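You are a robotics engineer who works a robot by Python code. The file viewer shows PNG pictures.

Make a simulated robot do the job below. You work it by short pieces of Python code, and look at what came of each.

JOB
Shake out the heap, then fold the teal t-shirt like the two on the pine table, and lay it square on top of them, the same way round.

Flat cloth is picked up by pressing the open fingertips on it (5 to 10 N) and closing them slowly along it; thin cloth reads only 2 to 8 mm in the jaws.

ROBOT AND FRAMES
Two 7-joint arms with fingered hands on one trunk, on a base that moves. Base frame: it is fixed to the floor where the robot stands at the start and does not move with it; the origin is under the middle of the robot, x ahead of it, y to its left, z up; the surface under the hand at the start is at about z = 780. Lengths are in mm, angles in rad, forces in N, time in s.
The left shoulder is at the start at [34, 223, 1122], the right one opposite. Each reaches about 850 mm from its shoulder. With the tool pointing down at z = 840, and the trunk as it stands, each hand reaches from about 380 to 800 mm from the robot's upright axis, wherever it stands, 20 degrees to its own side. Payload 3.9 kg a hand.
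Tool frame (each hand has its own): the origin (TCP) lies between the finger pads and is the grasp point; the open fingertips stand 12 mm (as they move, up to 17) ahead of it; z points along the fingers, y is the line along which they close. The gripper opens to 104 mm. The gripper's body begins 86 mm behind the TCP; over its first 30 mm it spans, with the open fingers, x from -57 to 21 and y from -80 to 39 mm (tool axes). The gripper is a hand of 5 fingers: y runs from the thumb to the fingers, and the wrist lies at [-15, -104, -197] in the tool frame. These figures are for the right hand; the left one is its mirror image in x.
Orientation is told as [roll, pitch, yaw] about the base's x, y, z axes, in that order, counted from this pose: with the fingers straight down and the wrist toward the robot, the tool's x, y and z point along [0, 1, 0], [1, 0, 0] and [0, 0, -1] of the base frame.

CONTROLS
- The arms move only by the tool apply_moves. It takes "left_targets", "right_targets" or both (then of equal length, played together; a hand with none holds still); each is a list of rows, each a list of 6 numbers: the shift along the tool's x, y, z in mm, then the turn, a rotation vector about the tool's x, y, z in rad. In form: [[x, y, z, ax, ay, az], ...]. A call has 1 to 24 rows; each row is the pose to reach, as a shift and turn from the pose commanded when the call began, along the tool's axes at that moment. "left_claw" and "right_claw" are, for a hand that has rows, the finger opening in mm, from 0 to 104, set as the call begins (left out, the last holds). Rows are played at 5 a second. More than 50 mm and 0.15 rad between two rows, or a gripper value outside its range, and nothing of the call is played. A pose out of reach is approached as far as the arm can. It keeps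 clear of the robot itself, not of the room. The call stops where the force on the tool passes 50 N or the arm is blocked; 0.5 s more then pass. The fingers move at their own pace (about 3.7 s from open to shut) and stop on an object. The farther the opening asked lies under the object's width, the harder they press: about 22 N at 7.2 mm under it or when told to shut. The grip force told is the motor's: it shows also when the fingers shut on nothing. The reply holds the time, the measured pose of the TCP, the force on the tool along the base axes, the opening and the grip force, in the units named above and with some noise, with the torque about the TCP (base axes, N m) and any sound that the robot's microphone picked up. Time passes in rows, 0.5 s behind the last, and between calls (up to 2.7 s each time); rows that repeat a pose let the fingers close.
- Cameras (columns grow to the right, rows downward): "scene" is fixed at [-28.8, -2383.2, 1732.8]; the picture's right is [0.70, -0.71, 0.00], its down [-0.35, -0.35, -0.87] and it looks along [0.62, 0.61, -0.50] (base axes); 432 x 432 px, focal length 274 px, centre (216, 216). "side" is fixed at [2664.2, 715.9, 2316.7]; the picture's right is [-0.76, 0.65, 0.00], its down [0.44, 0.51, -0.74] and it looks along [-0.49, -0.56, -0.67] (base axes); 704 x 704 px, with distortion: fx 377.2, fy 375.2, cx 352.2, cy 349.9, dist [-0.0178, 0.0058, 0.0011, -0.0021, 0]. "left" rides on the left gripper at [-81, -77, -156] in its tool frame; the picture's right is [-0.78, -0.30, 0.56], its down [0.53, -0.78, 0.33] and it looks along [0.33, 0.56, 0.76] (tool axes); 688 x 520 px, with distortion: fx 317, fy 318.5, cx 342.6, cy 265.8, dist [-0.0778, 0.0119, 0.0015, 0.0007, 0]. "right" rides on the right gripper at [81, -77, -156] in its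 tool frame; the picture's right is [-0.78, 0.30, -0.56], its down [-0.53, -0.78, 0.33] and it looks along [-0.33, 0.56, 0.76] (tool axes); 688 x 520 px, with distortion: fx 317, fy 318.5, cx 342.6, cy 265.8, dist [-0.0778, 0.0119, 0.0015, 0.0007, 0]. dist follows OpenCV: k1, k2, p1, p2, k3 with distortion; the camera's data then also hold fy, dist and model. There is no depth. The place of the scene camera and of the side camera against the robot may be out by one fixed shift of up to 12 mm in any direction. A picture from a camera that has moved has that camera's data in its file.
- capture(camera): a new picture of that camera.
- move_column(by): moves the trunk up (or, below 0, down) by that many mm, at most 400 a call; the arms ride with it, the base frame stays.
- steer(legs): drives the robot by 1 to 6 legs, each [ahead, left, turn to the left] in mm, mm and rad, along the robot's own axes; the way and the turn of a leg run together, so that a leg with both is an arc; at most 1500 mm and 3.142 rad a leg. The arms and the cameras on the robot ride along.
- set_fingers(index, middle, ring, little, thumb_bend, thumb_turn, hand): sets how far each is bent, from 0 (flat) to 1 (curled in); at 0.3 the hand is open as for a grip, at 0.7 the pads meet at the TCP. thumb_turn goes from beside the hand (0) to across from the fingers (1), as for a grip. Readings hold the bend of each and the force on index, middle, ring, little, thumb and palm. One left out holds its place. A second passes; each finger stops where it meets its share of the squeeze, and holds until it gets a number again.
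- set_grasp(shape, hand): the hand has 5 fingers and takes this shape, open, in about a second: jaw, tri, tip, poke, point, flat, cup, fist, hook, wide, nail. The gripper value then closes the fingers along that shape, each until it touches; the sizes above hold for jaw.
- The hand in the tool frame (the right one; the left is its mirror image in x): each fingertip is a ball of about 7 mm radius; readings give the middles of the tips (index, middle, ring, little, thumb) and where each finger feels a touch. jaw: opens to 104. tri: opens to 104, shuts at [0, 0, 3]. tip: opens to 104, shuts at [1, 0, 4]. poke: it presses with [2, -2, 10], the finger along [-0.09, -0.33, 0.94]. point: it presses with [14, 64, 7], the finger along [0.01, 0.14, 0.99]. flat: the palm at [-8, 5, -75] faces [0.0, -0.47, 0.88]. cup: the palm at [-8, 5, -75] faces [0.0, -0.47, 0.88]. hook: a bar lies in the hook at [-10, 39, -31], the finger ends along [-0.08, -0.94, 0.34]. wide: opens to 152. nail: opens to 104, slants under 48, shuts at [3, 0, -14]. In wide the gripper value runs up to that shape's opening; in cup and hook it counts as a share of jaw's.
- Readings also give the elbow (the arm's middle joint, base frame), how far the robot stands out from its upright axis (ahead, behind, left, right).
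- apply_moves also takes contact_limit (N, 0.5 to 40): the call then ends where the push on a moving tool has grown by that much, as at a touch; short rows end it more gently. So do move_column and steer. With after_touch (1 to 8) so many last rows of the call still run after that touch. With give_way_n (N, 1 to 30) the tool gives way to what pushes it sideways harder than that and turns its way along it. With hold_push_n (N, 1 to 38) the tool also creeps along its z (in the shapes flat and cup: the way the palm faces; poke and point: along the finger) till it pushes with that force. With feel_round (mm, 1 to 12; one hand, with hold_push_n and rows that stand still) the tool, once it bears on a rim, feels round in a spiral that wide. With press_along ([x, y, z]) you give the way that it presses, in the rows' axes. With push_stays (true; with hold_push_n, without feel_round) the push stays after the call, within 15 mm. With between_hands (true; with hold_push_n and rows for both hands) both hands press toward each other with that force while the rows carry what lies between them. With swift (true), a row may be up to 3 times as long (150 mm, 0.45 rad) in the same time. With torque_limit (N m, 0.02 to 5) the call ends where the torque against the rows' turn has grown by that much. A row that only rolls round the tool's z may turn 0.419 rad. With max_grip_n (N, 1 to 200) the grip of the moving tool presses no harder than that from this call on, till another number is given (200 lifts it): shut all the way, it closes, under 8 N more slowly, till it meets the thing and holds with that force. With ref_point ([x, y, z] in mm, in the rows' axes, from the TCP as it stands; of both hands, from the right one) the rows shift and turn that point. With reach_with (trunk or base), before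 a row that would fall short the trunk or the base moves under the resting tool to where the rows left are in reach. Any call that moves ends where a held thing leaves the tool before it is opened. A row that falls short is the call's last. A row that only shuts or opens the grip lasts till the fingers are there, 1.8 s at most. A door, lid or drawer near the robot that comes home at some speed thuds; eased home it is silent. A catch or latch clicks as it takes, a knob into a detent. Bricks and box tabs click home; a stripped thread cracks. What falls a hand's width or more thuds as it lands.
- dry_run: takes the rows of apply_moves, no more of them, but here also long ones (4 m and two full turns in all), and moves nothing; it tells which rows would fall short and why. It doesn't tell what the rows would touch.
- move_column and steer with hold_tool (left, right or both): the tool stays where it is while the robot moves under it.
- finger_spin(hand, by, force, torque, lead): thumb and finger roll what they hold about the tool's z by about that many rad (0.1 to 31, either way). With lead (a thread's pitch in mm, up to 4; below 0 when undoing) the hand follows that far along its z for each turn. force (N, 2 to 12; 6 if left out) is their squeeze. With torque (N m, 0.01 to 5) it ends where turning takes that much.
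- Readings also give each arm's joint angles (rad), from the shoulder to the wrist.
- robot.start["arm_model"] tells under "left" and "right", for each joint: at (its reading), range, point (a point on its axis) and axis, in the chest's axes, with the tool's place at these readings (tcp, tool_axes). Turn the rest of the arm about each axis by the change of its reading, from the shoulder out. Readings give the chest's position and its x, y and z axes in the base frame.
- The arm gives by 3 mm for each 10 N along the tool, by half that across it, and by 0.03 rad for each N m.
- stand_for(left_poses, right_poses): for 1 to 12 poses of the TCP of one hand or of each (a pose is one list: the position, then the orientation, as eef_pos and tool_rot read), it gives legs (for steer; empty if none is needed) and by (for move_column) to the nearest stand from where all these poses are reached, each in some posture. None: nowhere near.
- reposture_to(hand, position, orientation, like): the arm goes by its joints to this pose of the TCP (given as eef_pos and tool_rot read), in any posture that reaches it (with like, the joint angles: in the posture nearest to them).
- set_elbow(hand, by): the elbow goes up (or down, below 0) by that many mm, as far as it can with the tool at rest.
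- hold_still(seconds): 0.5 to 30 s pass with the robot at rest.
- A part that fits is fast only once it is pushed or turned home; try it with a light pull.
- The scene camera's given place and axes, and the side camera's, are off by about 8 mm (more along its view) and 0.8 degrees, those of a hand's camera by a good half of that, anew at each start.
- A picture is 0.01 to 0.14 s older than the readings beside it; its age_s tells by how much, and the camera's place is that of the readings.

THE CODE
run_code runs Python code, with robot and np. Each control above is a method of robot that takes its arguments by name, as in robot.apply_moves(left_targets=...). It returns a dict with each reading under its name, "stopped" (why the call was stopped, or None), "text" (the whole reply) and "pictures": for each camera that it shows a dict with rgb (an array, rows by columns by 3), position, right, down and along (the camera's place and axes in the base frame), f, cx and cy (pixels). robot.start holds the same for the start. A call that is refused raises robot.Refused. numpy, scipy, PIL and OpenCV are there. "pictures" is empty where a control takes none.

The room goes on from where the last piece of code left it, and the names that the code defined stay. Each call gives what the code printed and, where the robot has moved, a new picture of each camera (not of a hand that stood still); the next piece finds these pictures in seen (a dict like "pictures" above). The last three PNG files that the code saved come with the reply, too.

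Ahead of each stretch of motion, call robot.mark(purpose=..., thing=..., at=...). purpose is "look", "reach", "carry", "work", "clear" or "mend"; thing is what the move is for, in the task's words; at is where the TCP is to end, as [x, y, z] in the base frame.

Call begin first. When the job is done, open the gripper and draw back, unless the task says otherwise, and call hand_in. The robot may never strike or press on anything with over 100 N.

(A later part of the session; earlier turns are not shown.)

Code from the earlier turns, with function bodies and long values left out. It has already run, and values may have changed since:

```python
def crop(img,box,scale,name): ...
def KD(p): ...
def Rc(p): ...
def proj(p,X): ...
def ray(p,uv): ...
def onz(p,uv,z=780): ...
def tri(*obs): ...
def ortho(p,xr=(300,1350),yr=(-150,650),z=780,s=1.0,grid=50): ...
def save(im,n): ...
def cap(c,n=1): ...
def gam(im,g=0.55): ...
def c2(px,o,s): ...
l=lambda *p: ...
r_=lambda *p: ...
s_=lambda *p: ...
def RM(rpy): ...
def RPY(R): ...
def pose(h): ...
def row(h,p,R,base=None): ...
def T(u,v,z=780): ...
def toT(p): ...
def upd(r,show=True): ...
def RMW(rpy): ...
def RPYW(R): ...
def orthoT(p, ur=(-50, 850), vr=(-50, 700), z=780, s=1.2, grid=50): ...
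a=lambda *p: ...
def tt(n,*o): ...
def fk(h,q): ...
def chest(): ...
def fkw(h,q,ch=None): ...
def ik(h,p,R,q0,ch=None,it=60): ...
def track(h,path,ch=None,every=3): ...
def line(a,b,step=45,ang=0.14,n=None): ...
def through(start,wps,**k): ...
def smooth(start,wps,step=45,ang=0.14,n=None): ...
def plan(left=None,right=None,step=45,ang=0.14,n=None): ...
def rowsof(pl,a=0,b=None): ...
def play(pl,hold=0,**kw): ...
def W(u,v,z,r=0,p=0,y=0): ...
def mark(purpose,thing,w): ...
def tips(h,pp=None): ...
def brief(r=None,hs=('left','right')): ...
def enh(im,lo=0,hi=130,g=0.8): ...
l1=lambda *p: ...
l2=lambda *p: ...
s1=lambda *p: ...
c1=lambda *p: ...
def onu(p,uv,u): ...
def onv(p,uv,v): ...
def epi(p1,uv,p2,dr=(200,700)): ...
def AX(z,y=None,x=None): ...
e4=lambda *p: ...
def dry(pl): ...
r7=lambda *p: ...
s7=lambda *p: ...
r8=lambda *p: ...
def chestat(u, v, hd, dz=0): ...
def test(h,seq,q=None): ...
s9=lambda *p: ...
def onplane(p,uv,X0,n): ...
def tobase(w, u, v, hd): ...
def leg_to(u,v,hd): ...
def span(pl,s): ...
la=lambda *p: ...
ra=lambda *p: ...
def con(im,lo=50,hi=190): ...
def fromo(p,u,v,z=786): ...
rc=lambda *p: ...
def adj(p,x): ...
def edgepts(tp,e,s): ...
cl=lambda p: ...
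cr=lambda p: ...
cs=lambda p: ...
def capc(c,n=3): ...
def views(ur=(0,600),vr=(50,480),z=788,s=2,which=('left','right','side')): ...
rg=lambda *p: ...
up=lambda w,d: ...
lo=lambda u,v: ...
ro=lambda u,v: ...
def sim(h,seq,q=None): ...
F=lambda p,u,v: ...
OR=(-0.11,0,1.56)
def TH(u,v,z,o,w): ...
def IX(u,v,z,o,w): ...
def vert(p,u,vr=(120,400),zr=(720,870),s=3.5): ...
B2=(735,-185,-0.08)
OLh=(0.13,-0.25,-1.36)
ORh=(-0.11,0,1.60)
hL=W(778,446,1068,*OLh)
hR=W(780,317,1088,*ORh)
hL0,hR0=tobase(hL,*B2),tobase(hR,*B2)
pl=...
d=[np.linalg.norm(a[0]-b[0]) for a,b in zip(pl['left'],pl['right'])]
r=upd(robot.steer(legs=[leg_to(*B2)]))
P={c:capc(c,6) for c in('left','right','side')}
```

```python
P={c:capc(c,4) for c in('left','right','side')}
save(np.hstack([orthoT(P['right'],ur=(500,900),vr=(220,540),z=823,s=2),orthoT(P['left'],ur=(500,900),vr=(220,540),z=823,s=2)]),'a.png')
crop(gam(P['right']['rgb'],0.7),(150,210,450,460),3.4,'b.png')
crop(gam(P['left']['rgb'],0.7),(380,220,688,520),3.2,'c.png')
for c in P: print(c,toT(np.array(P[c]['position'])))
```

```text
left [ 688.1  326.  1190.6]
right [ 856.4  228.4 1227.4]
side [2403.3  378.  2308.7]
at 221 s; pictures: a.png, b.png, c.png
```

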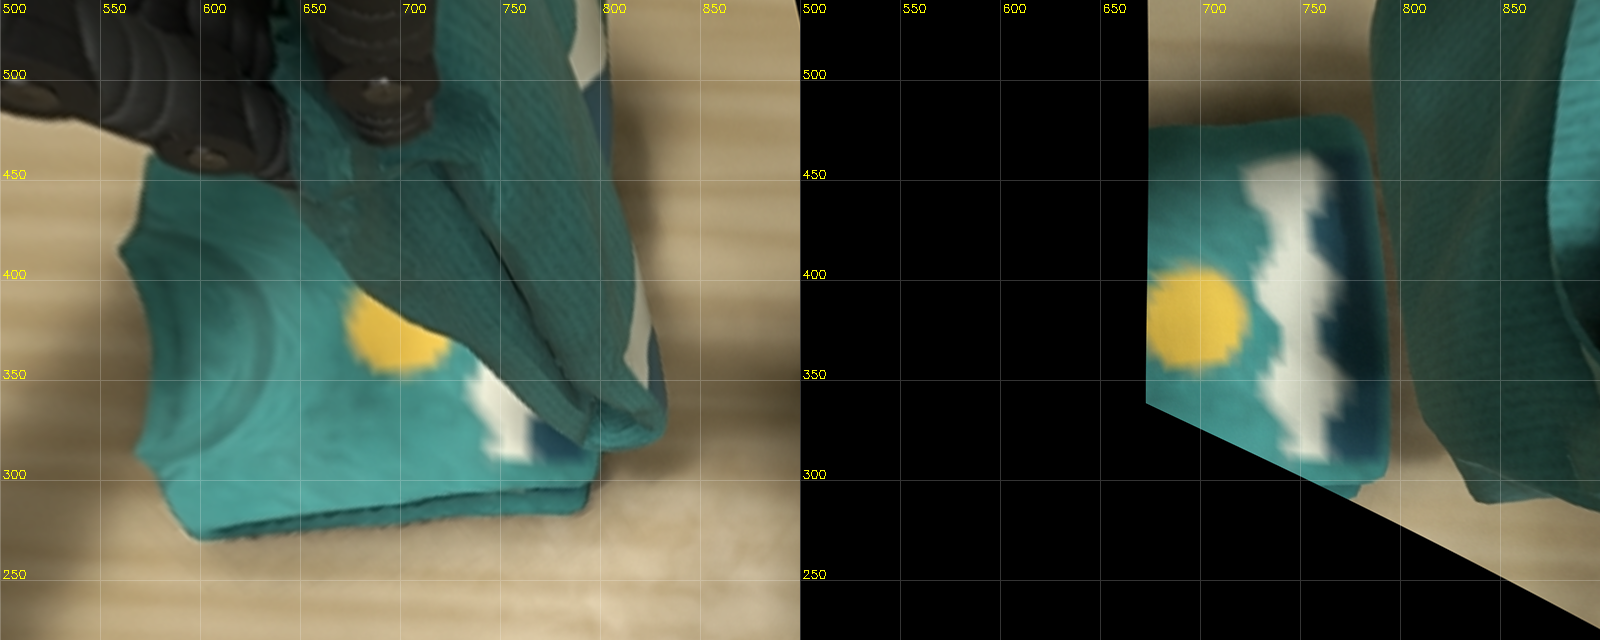

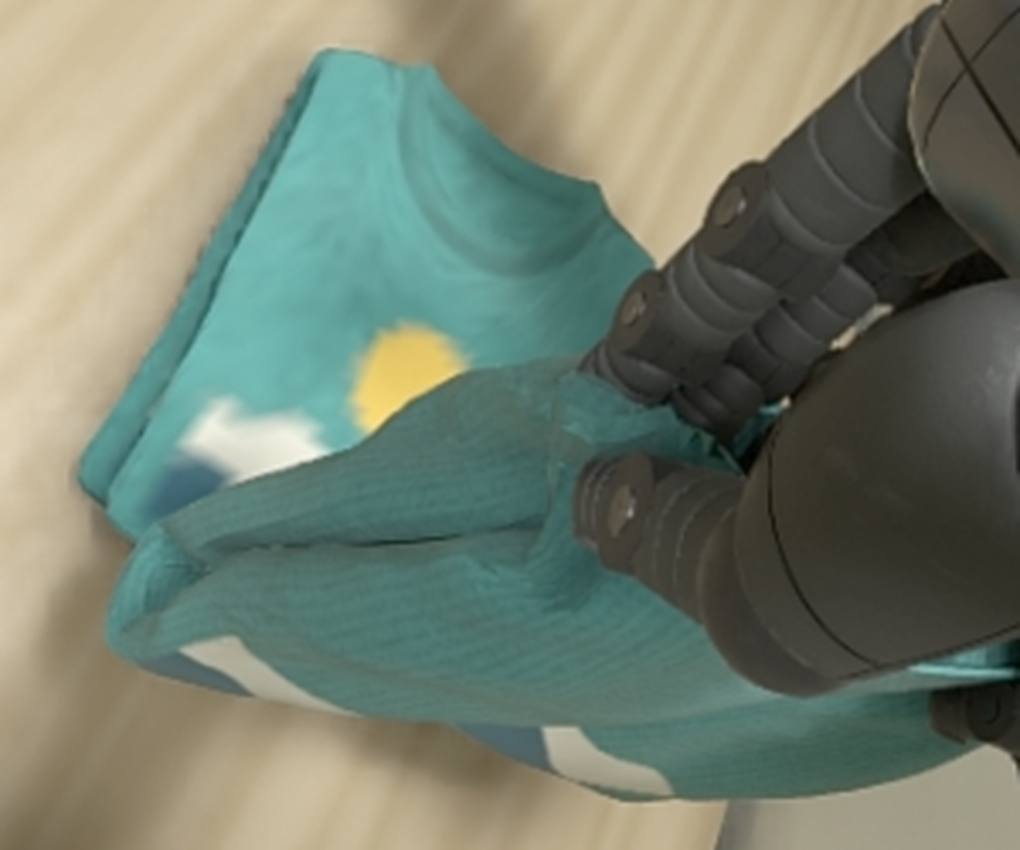

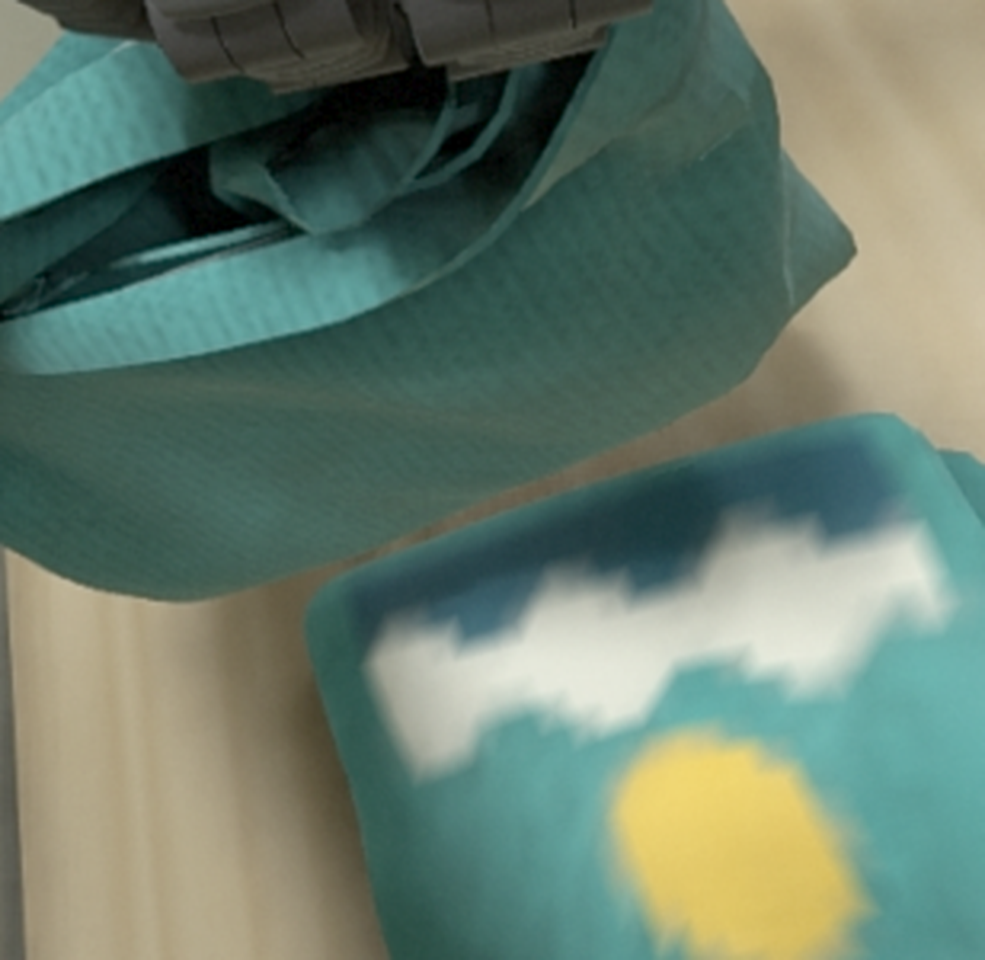

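```python
Lw=[W(762,443,1015,0.13,-0.28,-1.36),W(724,437,972,0.12,-0.36,-1.36),W(680,430,928,0.11,-0.48,-1.35),W(640,424,886,0.1,-0.6,-1.34),W(616,421,866,0.1,-0.66,-1.34)]
Rw=[W(761,314,1035,-0.11,0,1.60),W(716,308,990,-0.11,-0.03,1.60),W(666,301,940,-0.11,-0.06,1.60),W(621,295,890,-0.11,-0.08,1.60),W(595,292,864,-0.11,-0.08,1.60)]
mark('carry','folded teal t-shirt',Lw[-1])
pl=plan(left=Lw,right=Rw,step=19,ang=0.08)
print(np.round([np.linalg.norm(a[0]-b[0]) for a,b in zip(pl['left'],pl['right'])]))
if dry(pl): play(pl)
P={c:capc(c,6) for c in('left','right','side','scene')}
crop(gam(P['side']['rgb'],0.7),(515,345,605,430),10,'c.png')
save(np.hstack([gam(P['left']['rgb'],0.7),gam(P['right']['rgb'],0.7)]),'raw.png')
save(orthoT(P['side'],ur=(480,880),vr=(220,540),z=835,s=2.4),'a.png')
```

```text
[130. 130. 130. 131. 131. 131. 131. 131. 131. 131. 131. 131. 131. 131.
 131. 131.]
16 rows: ['every row is in reach']
t 225.0 base [ 732.4 -188.2] -0.078 chest [ 732.3 -188.8 1124.6]
left [615.  421.2 865.3] [ 0.1  -0.66 -1.34] F [0.6, 0.1, 0.5] w 0.0 21.8 [0.1, 0.0, 0.1, 0.0, 0.0, 0.1] elb [349.  75. 930.] q [ 0.81  0.62 -0.53  1.24  1.98 -1.04 -1.33]
right [593.7 291.3 863.2] [-0.11 -0.08  1.6 ] F [-0.2, 0.2, 0.2] w 0.0 22.1 [0.0, 0.1, 0.0, 0.0, 0.0, 0.0] elb [ 986.  149. 1049.] q [ 1.42  0.06 -1.46  1.32  1.58 -0.91 -0.55]
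at 225 s; pictures: scene, right, left, side, c.png, raw.png, a.png
```

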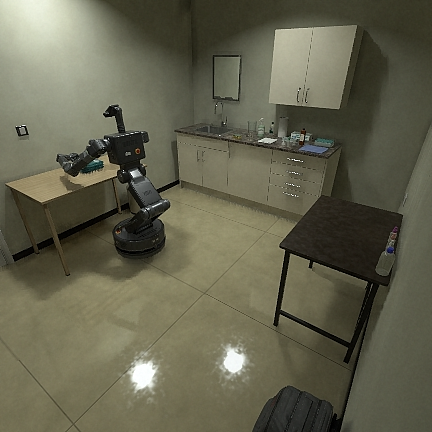

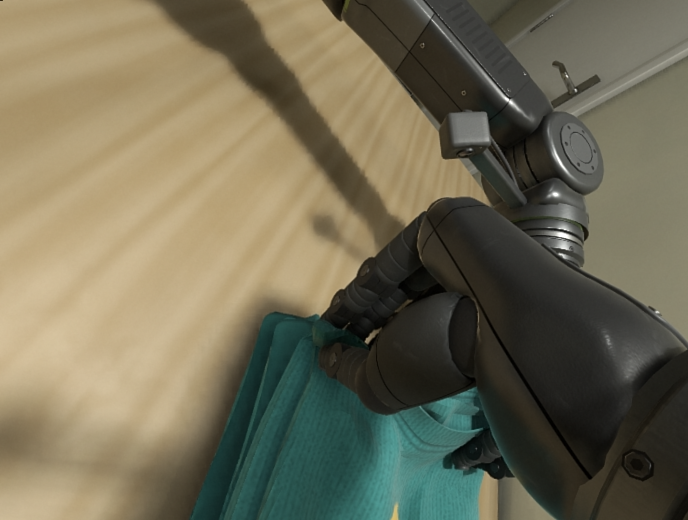

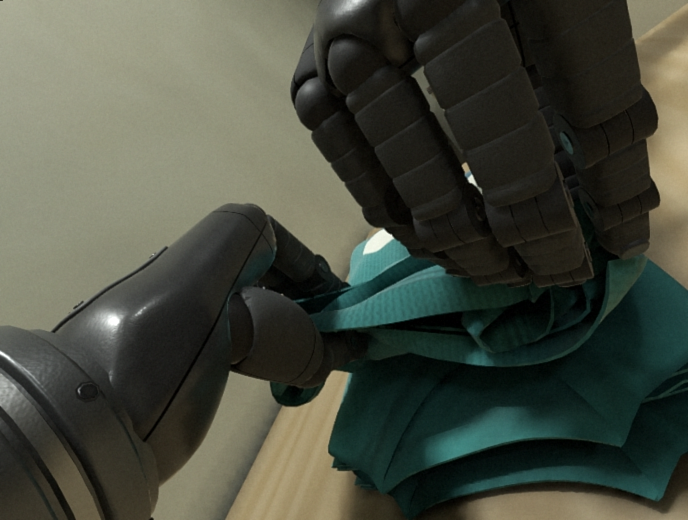

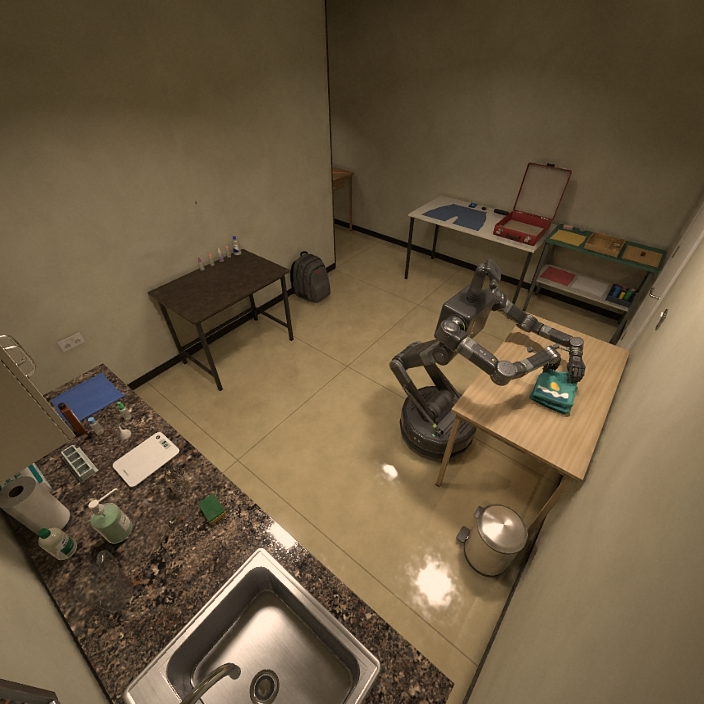

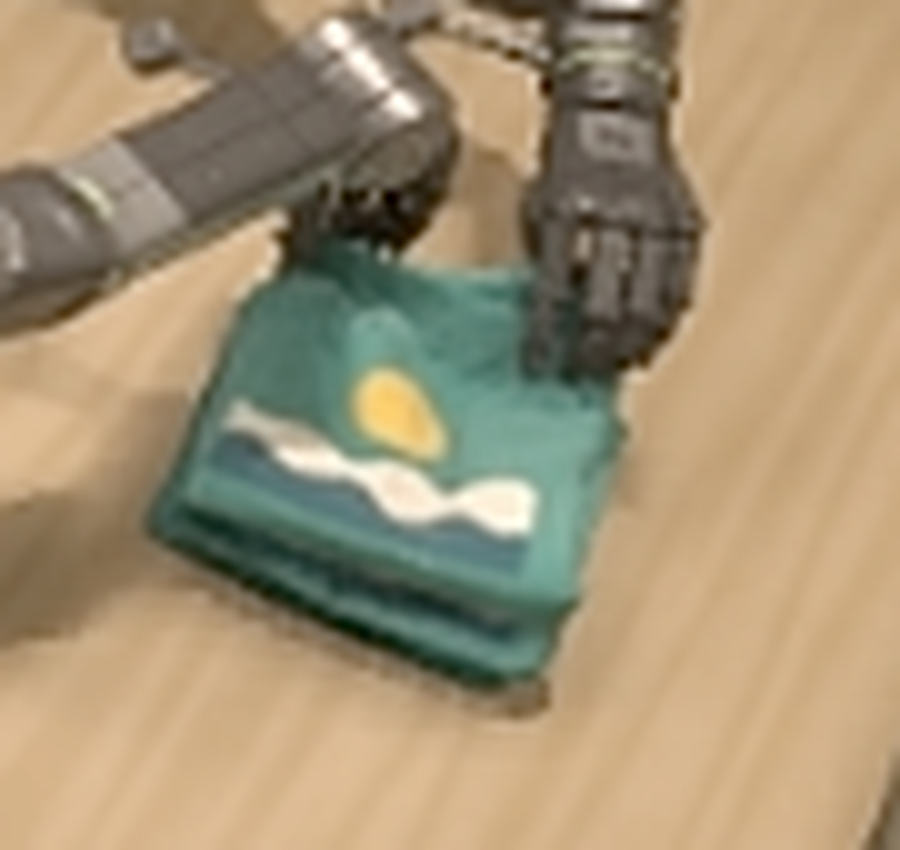

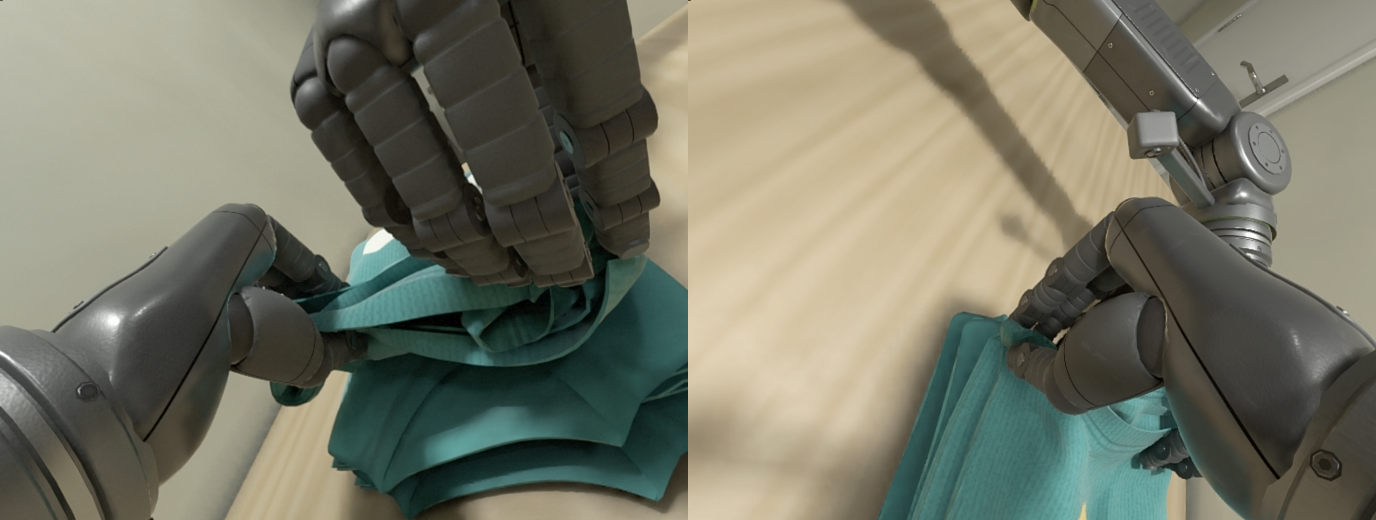

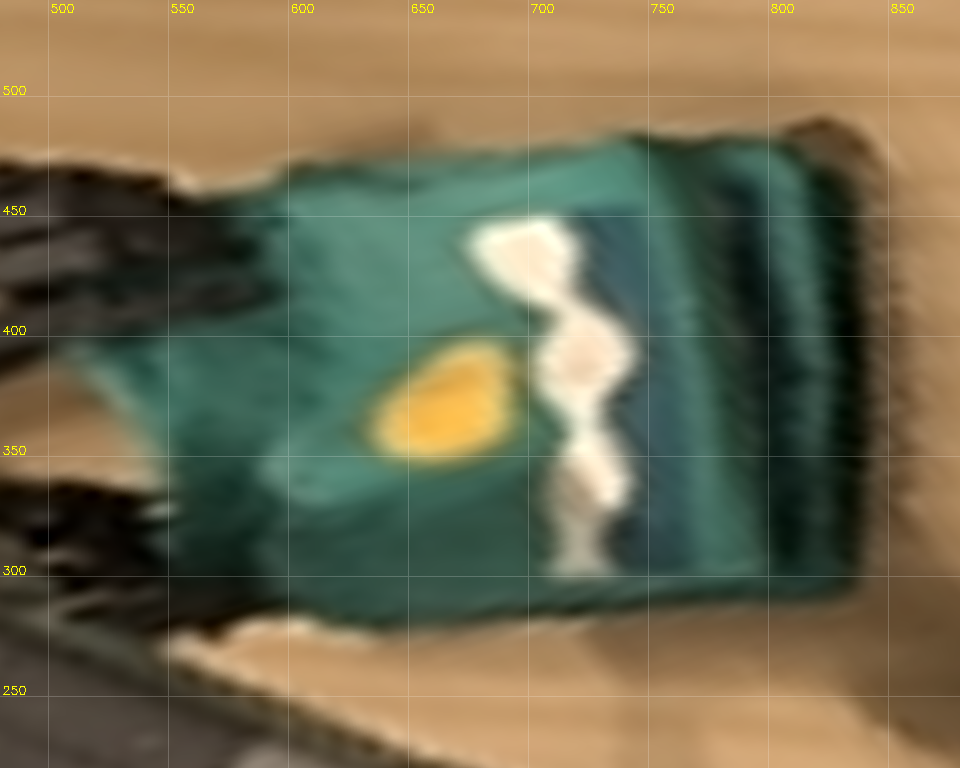

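```python
OLe=(0.1,-0.72,-1.34);ORe=(-0.11,-0.08,1.60)
eL=W(610,424,845,*OLe);eR=W(591,288,843,*ORe)
mark('carry','folded teal t-shirt',eL)
pl=plan(left=[eL],right=[eR],step=11)
ok=dry(pl)
if ok:
    play(pl)
    th=toT(tips('left')[4]);print('thumb',th.round())
    pa=[TH(th[0]-d,th[1],835,OLe,w_) for d,w_ in((0,10),(1,16),(3,22),(6,28),(12,33),(22,36),(38,36),(56,36))]
    pa+=line(pa[-1],W(520,425,885,0.1,-0.55,-1.3),n=3)
    mark('clear','folded teal t-shirt',pa[-1])
    pb=[eR]*7+line(eR,W(588,286,862,*ORe),n=2)+line(W(588,286,862,*ORe),W(590,278,905,*ORe),n=2)
    if dry({'left':pa,'right':pb}): play({'left':pa,'right':pb},left_claw=36,right_claw=30)
P={c:capc(c,6) for c in('left','right','side','scene')}
crop(gam(P['side']['rgb'],0.7),(515,345,605,430),10,'c.png')
save(np.hstack([gam(P['left']['rgb'],0.7),gam(P['right']['rgb'],0.7)]),'raw.png')
save(orthoT(P['side'],ur=(480,880),vr=(220,540),z=835,s=2.4),'a.png')
```

```text
2 rows: ['every row is in reach']
t 226.2 base [ 732.4 -188.2] -0.078 chest [ 732.5 -189.3 1124.6]
left [609.5 423.1 846. ] [ 0.1  -0.72 -1.34] F [0.1, -0.5, 2.8] w 0.0 22.4 [0.0, 0.0, 0.1, 0.0, 0.0, 0.0] elb [357.  70. 919.] q [ 0.77  0.59 -0.48  1.16  2.03 -1.08 -1.44]
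right [591.4 288.2 844. ] [-0.11 -0.08  1.6 ] F [-0.5, 0.8, 0.7] w 0.0 22.2 [0.0, 0.0, 0.0, 0.1, 0.1, 0.0] elb [ 983.  146. 1038.] q [ 1.39  0.05 -1.48  1.32  1.56 -0.88 -0.56]
thumb [602. 422. 835.]
11 rows: ['every row is in reach']
t 229.7 base [ 732.4 -188.2] -0.078 chest [ 732.1 -188.8 1124. ]
left [520.5 425.3 885. ] [ 0.1  -0.56 -1.3 ] F [0.7, -0.3, 0.1] w 37.5 0.0 [0.1, 0.0, 0.1, 0.0, 0.0, 0.1] elb [309.  67. 963.] q [ 0.87  0.77 -0.51  1.19  1.99 -1.17 -1.3 ]
right [589.9 278.  904. ] [-0.11 -0.08  1.59] F [-0.2, 0.5, 0.3] w 30.8 0.0 [0.0, 0.0, 0.1, 0.1, 0.0, 0.1] elb [ 989.  153. 1072.] q [ 1.5   0.07 -1.44  1.4   1.58 -0.94 -0.45]
at 230 s; pictures: scene, right, left, side, c.png, raw.png, a.png
```

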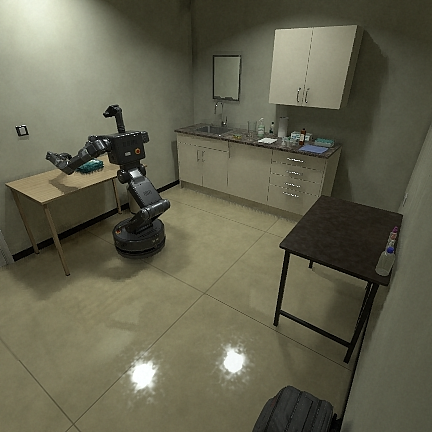

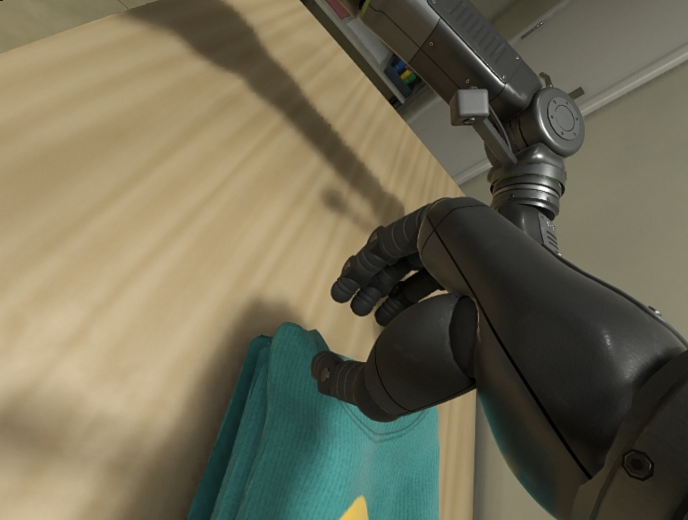

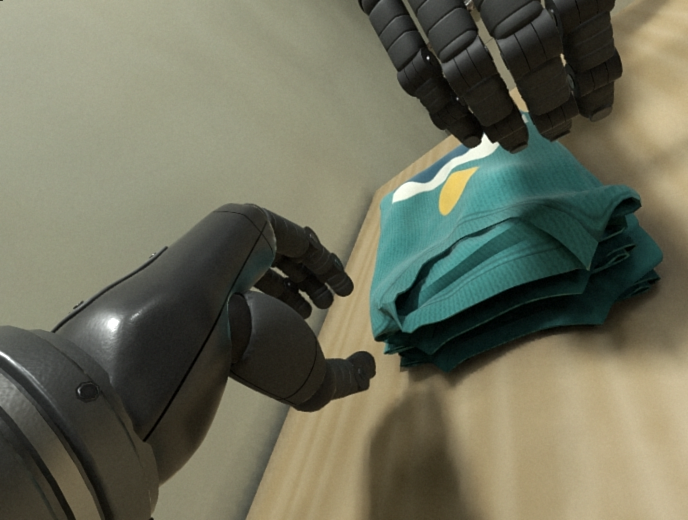

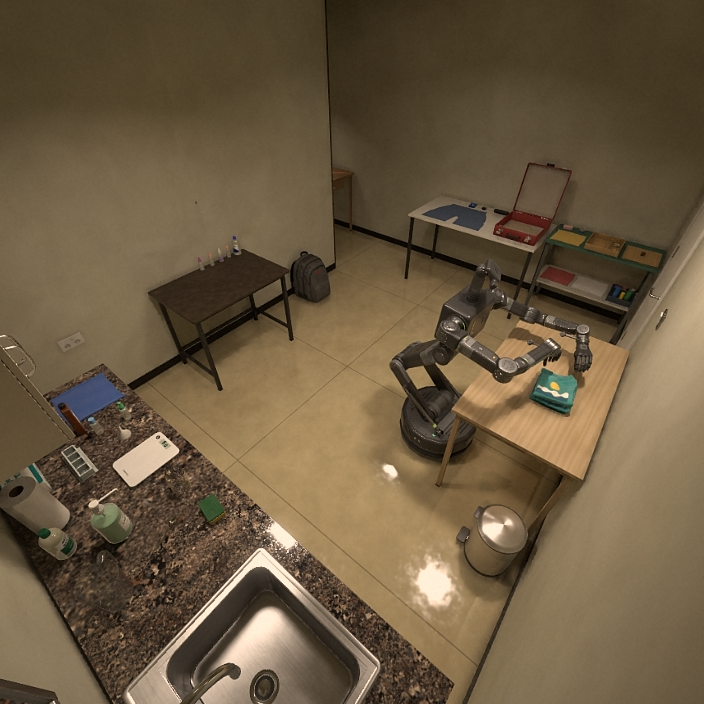

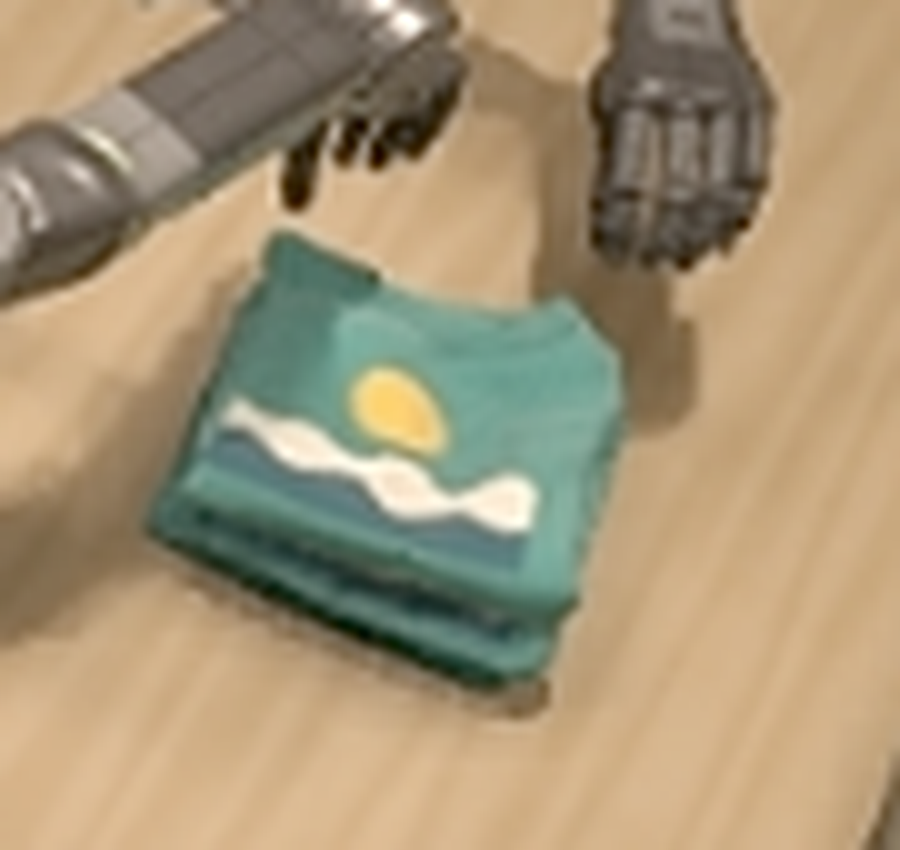

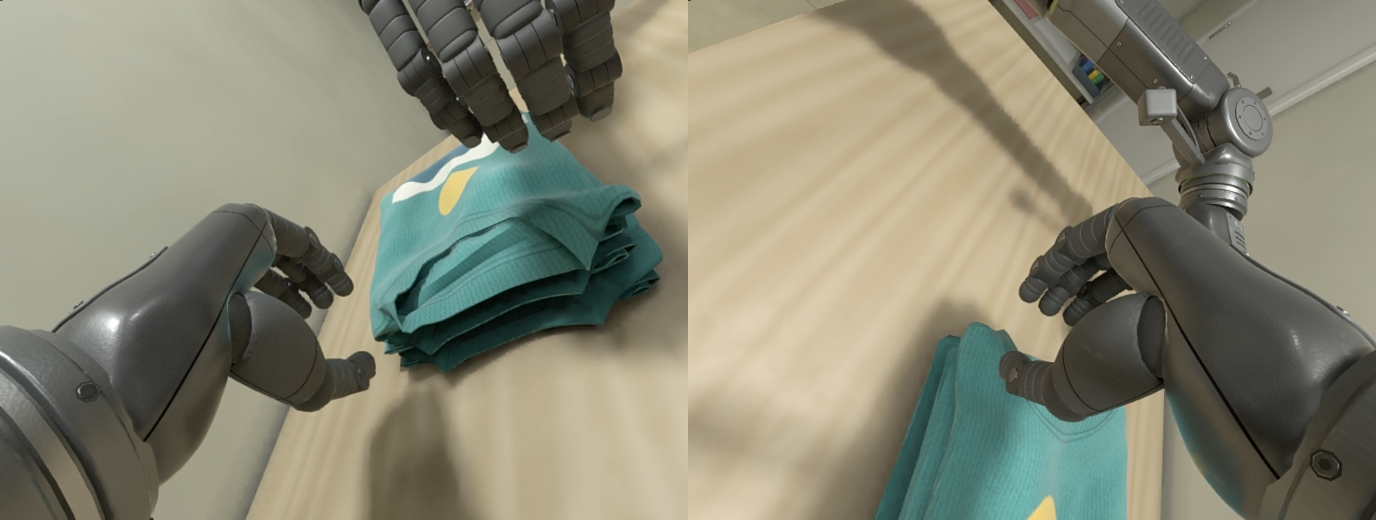

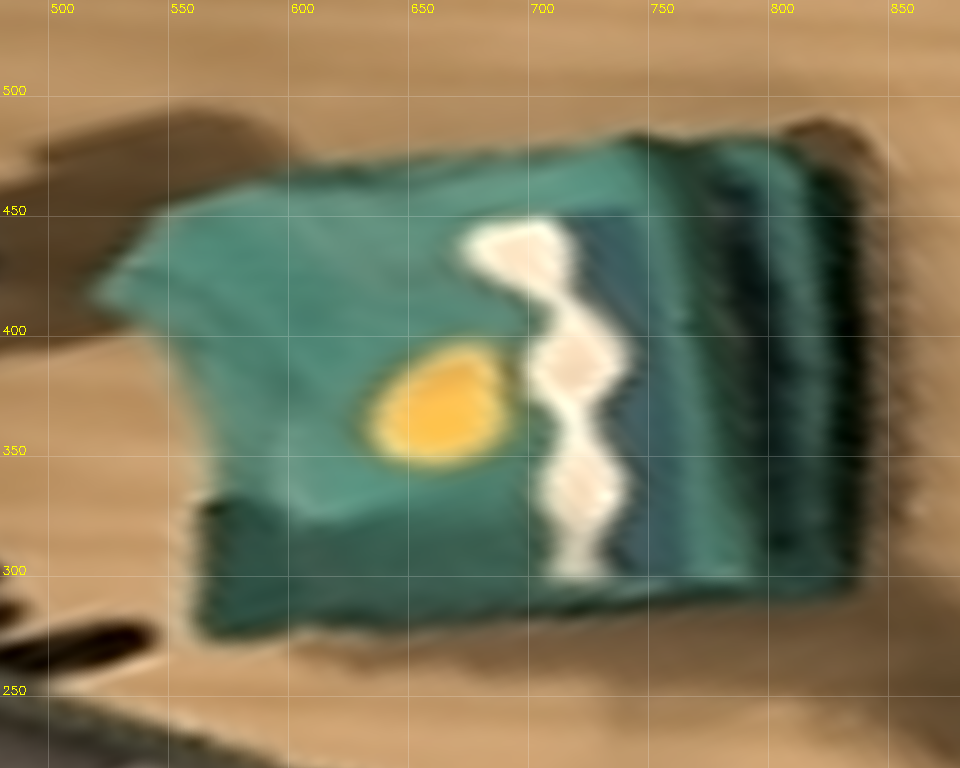

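```python
P={c:capc(c,8) for c in('left','right','side','scene')}
crop(gam(P['left']['rgb'],0.6),(355,100,675,390),3.3,'a.png')
crop(gam(P['right']['rgb'],0.6),(170,300,470,520),3.3,'b.png')
crop(gam(P['scene']['rgb'],0.7),(60,145,130,190),14,'c.png')
for c in P: print(c,toT(np.array(P[c]['position'])))
```

```text
left [405.4 295.7 970.6]
right [ 675.4  189.1 1037.6]
side [2403.3  378.  2308.7]
scene [ -785.4 -2194.2  1732.8]
at 230 s; pictures: a.png, b.png, c.png
```

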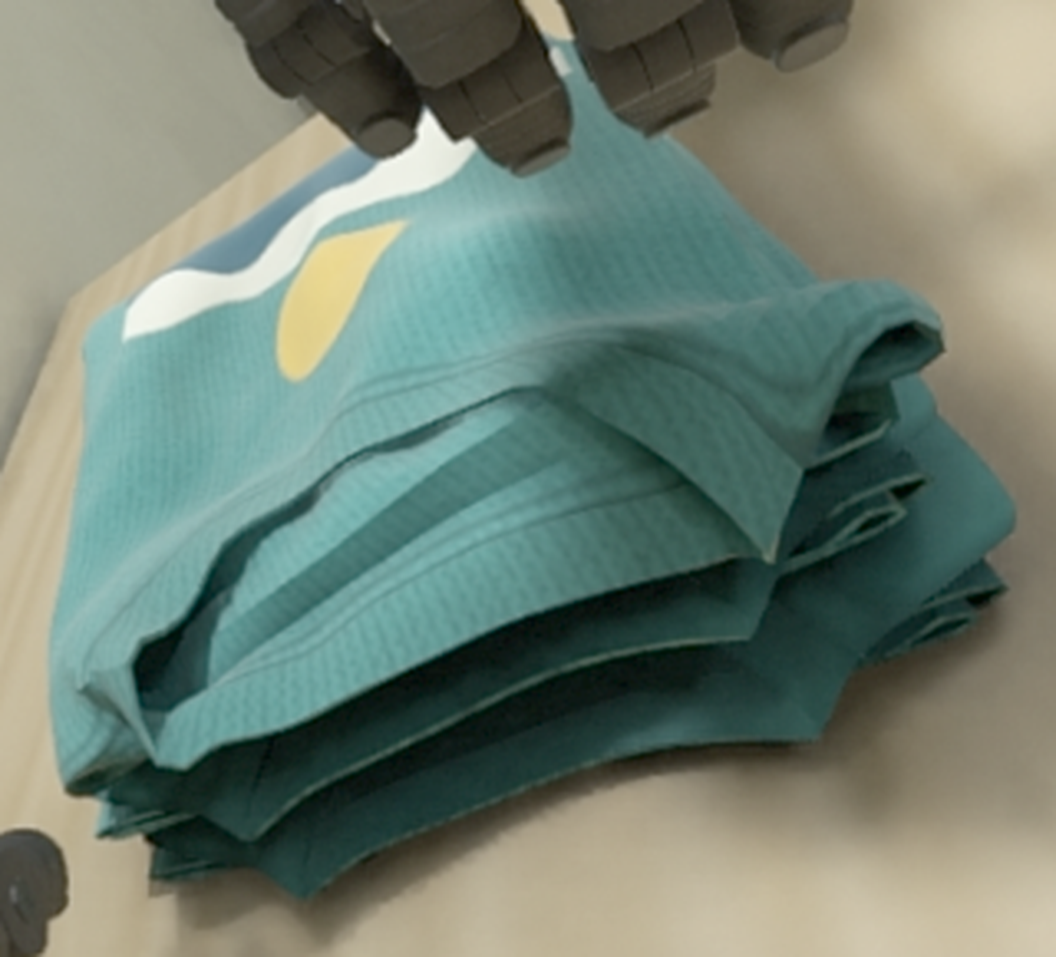

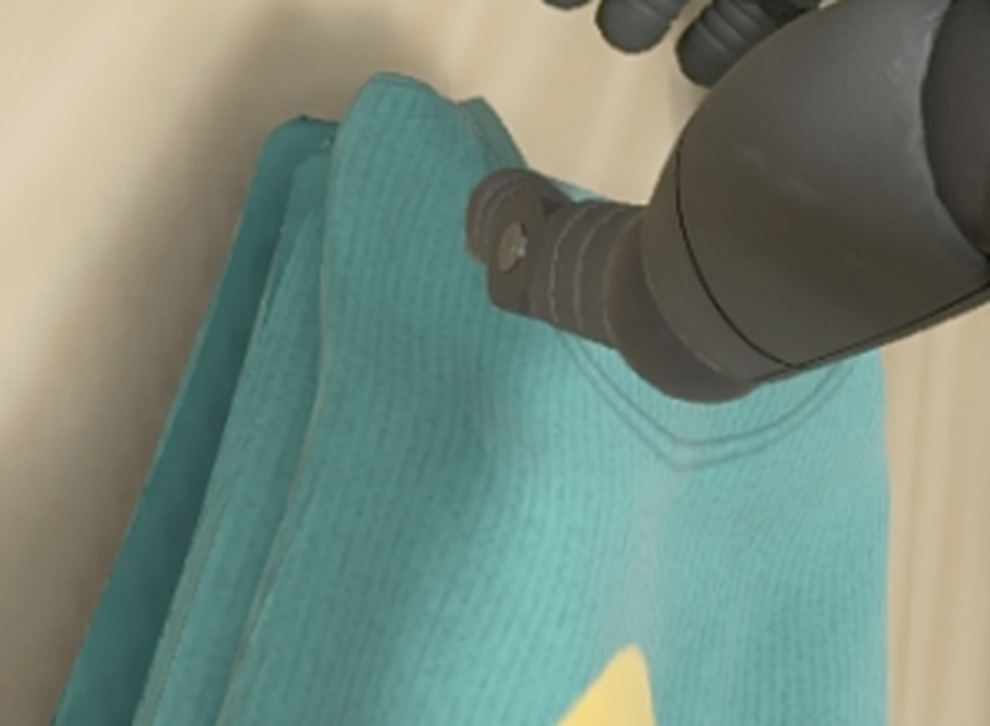

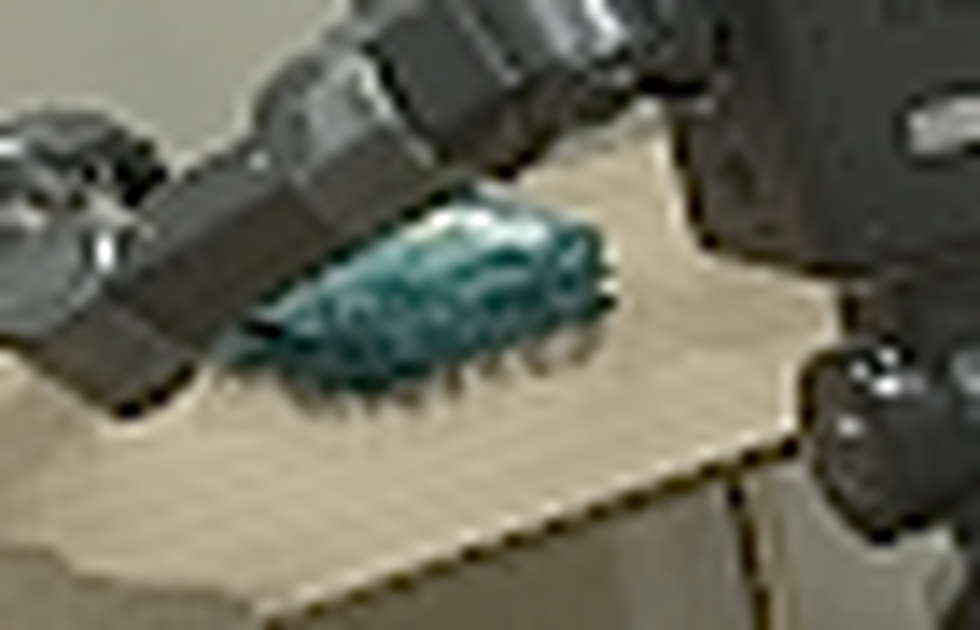

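```python
A=lambda x,y:(P['left'],c2((x,y),(355,100),3.3));Bq=lambda x,y:(P['right'],c2((x,y),(170,300),3.3))
tt('sun tip',A(408,222),Bq(633,648))
tt('near shoulder',A(915,320),Bq(385,72))
tt('near neck',A(770,560),Bq(480,98))
tt('collar front',A(415,352),Bq(682,470))
tt('stack near shoulder',A(1010,520),Bq(268,145))
for n,a in (('model near neck',A(750,638)),('model far neck',A(250,838))): print(n,toT(onz(*a,820)).round())
for z in (835,845): print('far neck',toT(onz(*A(160,765),z)).round(),'far shoulder',toT(onz(*A(68,790),z)).round(),'far fold',toT(onz(*A(88,335),z+10)).round())
save(np.hstack([orthoT(P['left'],ur=(500,860),vr=(220,540),z=850,s=2),orthoT(P['right'],ur=(500,860),vr=(220,540),z=835,s=2)]),'a.png')
save(vert(P['left'],580,vr=(240,500),zr=(770,900),s=4),'b.png')
```

```text
sun tip [659.7 346.5 870.9] [5.5, 5.5]
near shoulder [574.3 274.8 842.9] [0.5, 0.5]
near neck [556.2 308.5 825.1] [0.5, 0.5]
collar front [624.3 356.4 860.5] [8.4, 8.4]
stack near shoulder [581.2 275.2 789.7] [0.9, 0.9]
model near neck [546. 316. 820.]
model far neck [537. 412. 820.]
far neck [550. 427. 835.] far shoulder [553. 455. 835.] far fold [802. 498. 845.]
far neck [540. 417. 845.] far shoulder [542. 443. 845.] far fold [770. 482. 855.]
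at 230 s; pictures: a.png, b.png
```

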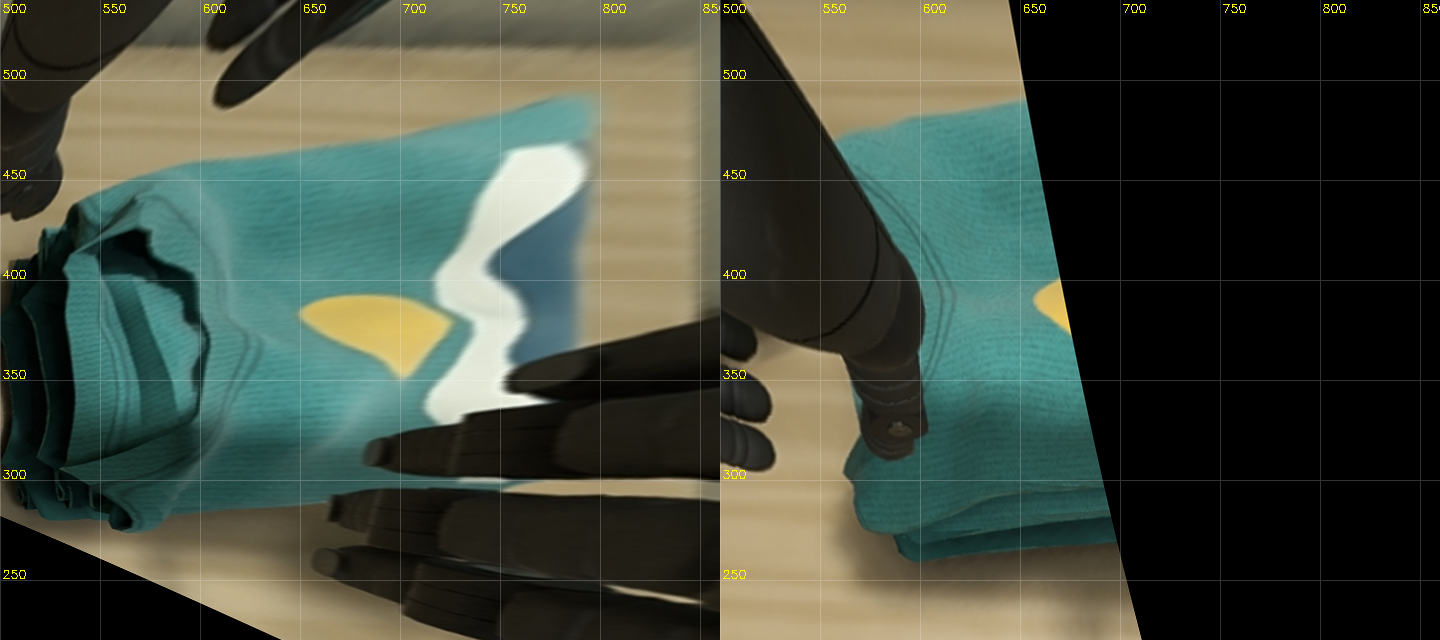

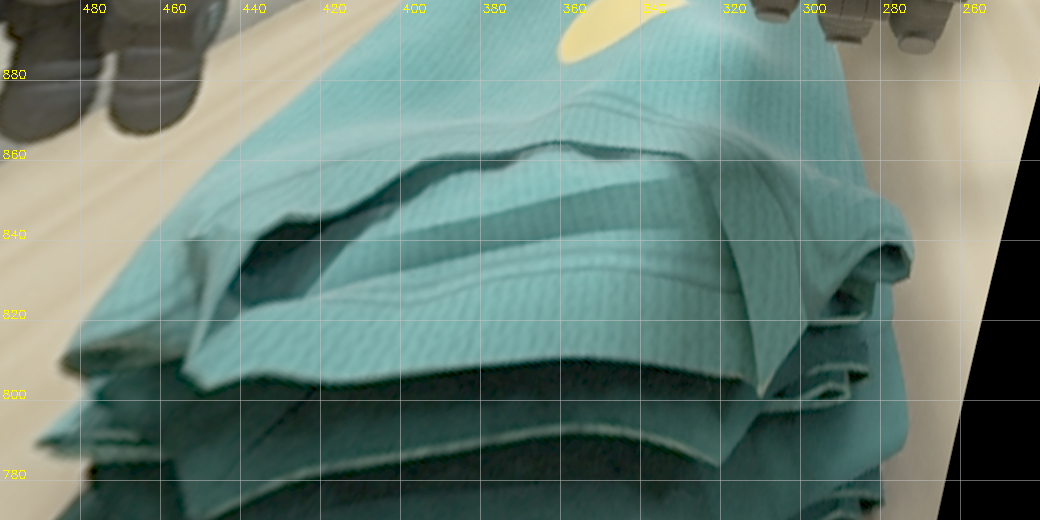

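```python
fL=W(470,250,1010,0,-0.12,-0.95);fR=W(880,190,1010,0,-0.1,0.95)
mark('clear','folded teal t-shirt',fL)
pl=plan(left=[W(500,385,945,0.07,-0.4,-1.2),fL],right=[W(660,235,965,-0.07,-0.09,1.42),fR],step=32,ang=0.1)
if dry(pl): play(pl,hold=1,left_claw=90,right_claw=90)
P={c:capc(c,8) for c in('left','right','side','scene')}
save(np.hstack([orthoT(P['left'],ur=(500,860),vr=(220,540),z=845,s=2),orthoT(P['right'],ur=(500,860),vr=(220,540),z=845,s=2)]),'a.png')
save(np.hstack([gam(P['left']['rgb'],0.7),gam(P['right']['rgb'],0.7)]),'raw.png')
crop(gam(P['side']['rgb'],0.7),(515,345,605,430),10,'c.png')
```

```text
11 rows: ['every row is in reach']
t 232.6 base [ 732.4 -188.2] -0.078 chest [ 733.3 -190.3 1124.3]
left [ 470.8  249.8 1010.2] [ 0.   -0.11 -0.95] F [0.3, 0.3, -0.4] w 90.5 0.1 [0.0, 0.1, 0.0, 0.0, 0.0, 0.1] elb [ 200.  -49. 1093.] q [ 0.93  1.41 -0.52  2.05  1.83 -1.18 -0.28]
right [ 880.   190.8 1010.2] [ 0.   -0.1   0.95] F [-0.3, 0.3, -0.1] w 89.6 0.2 [0.0, 0.1, 0.0, 0.0, 0.1, 0.0] elb [1248.  -13. 1125.] q [ 1.64  1.05 -1.27  2.24  1.61 -1.06  0.2 ]
at 233 s; pictures: scene, right, left, side, a.png, raw.png, c.png
```

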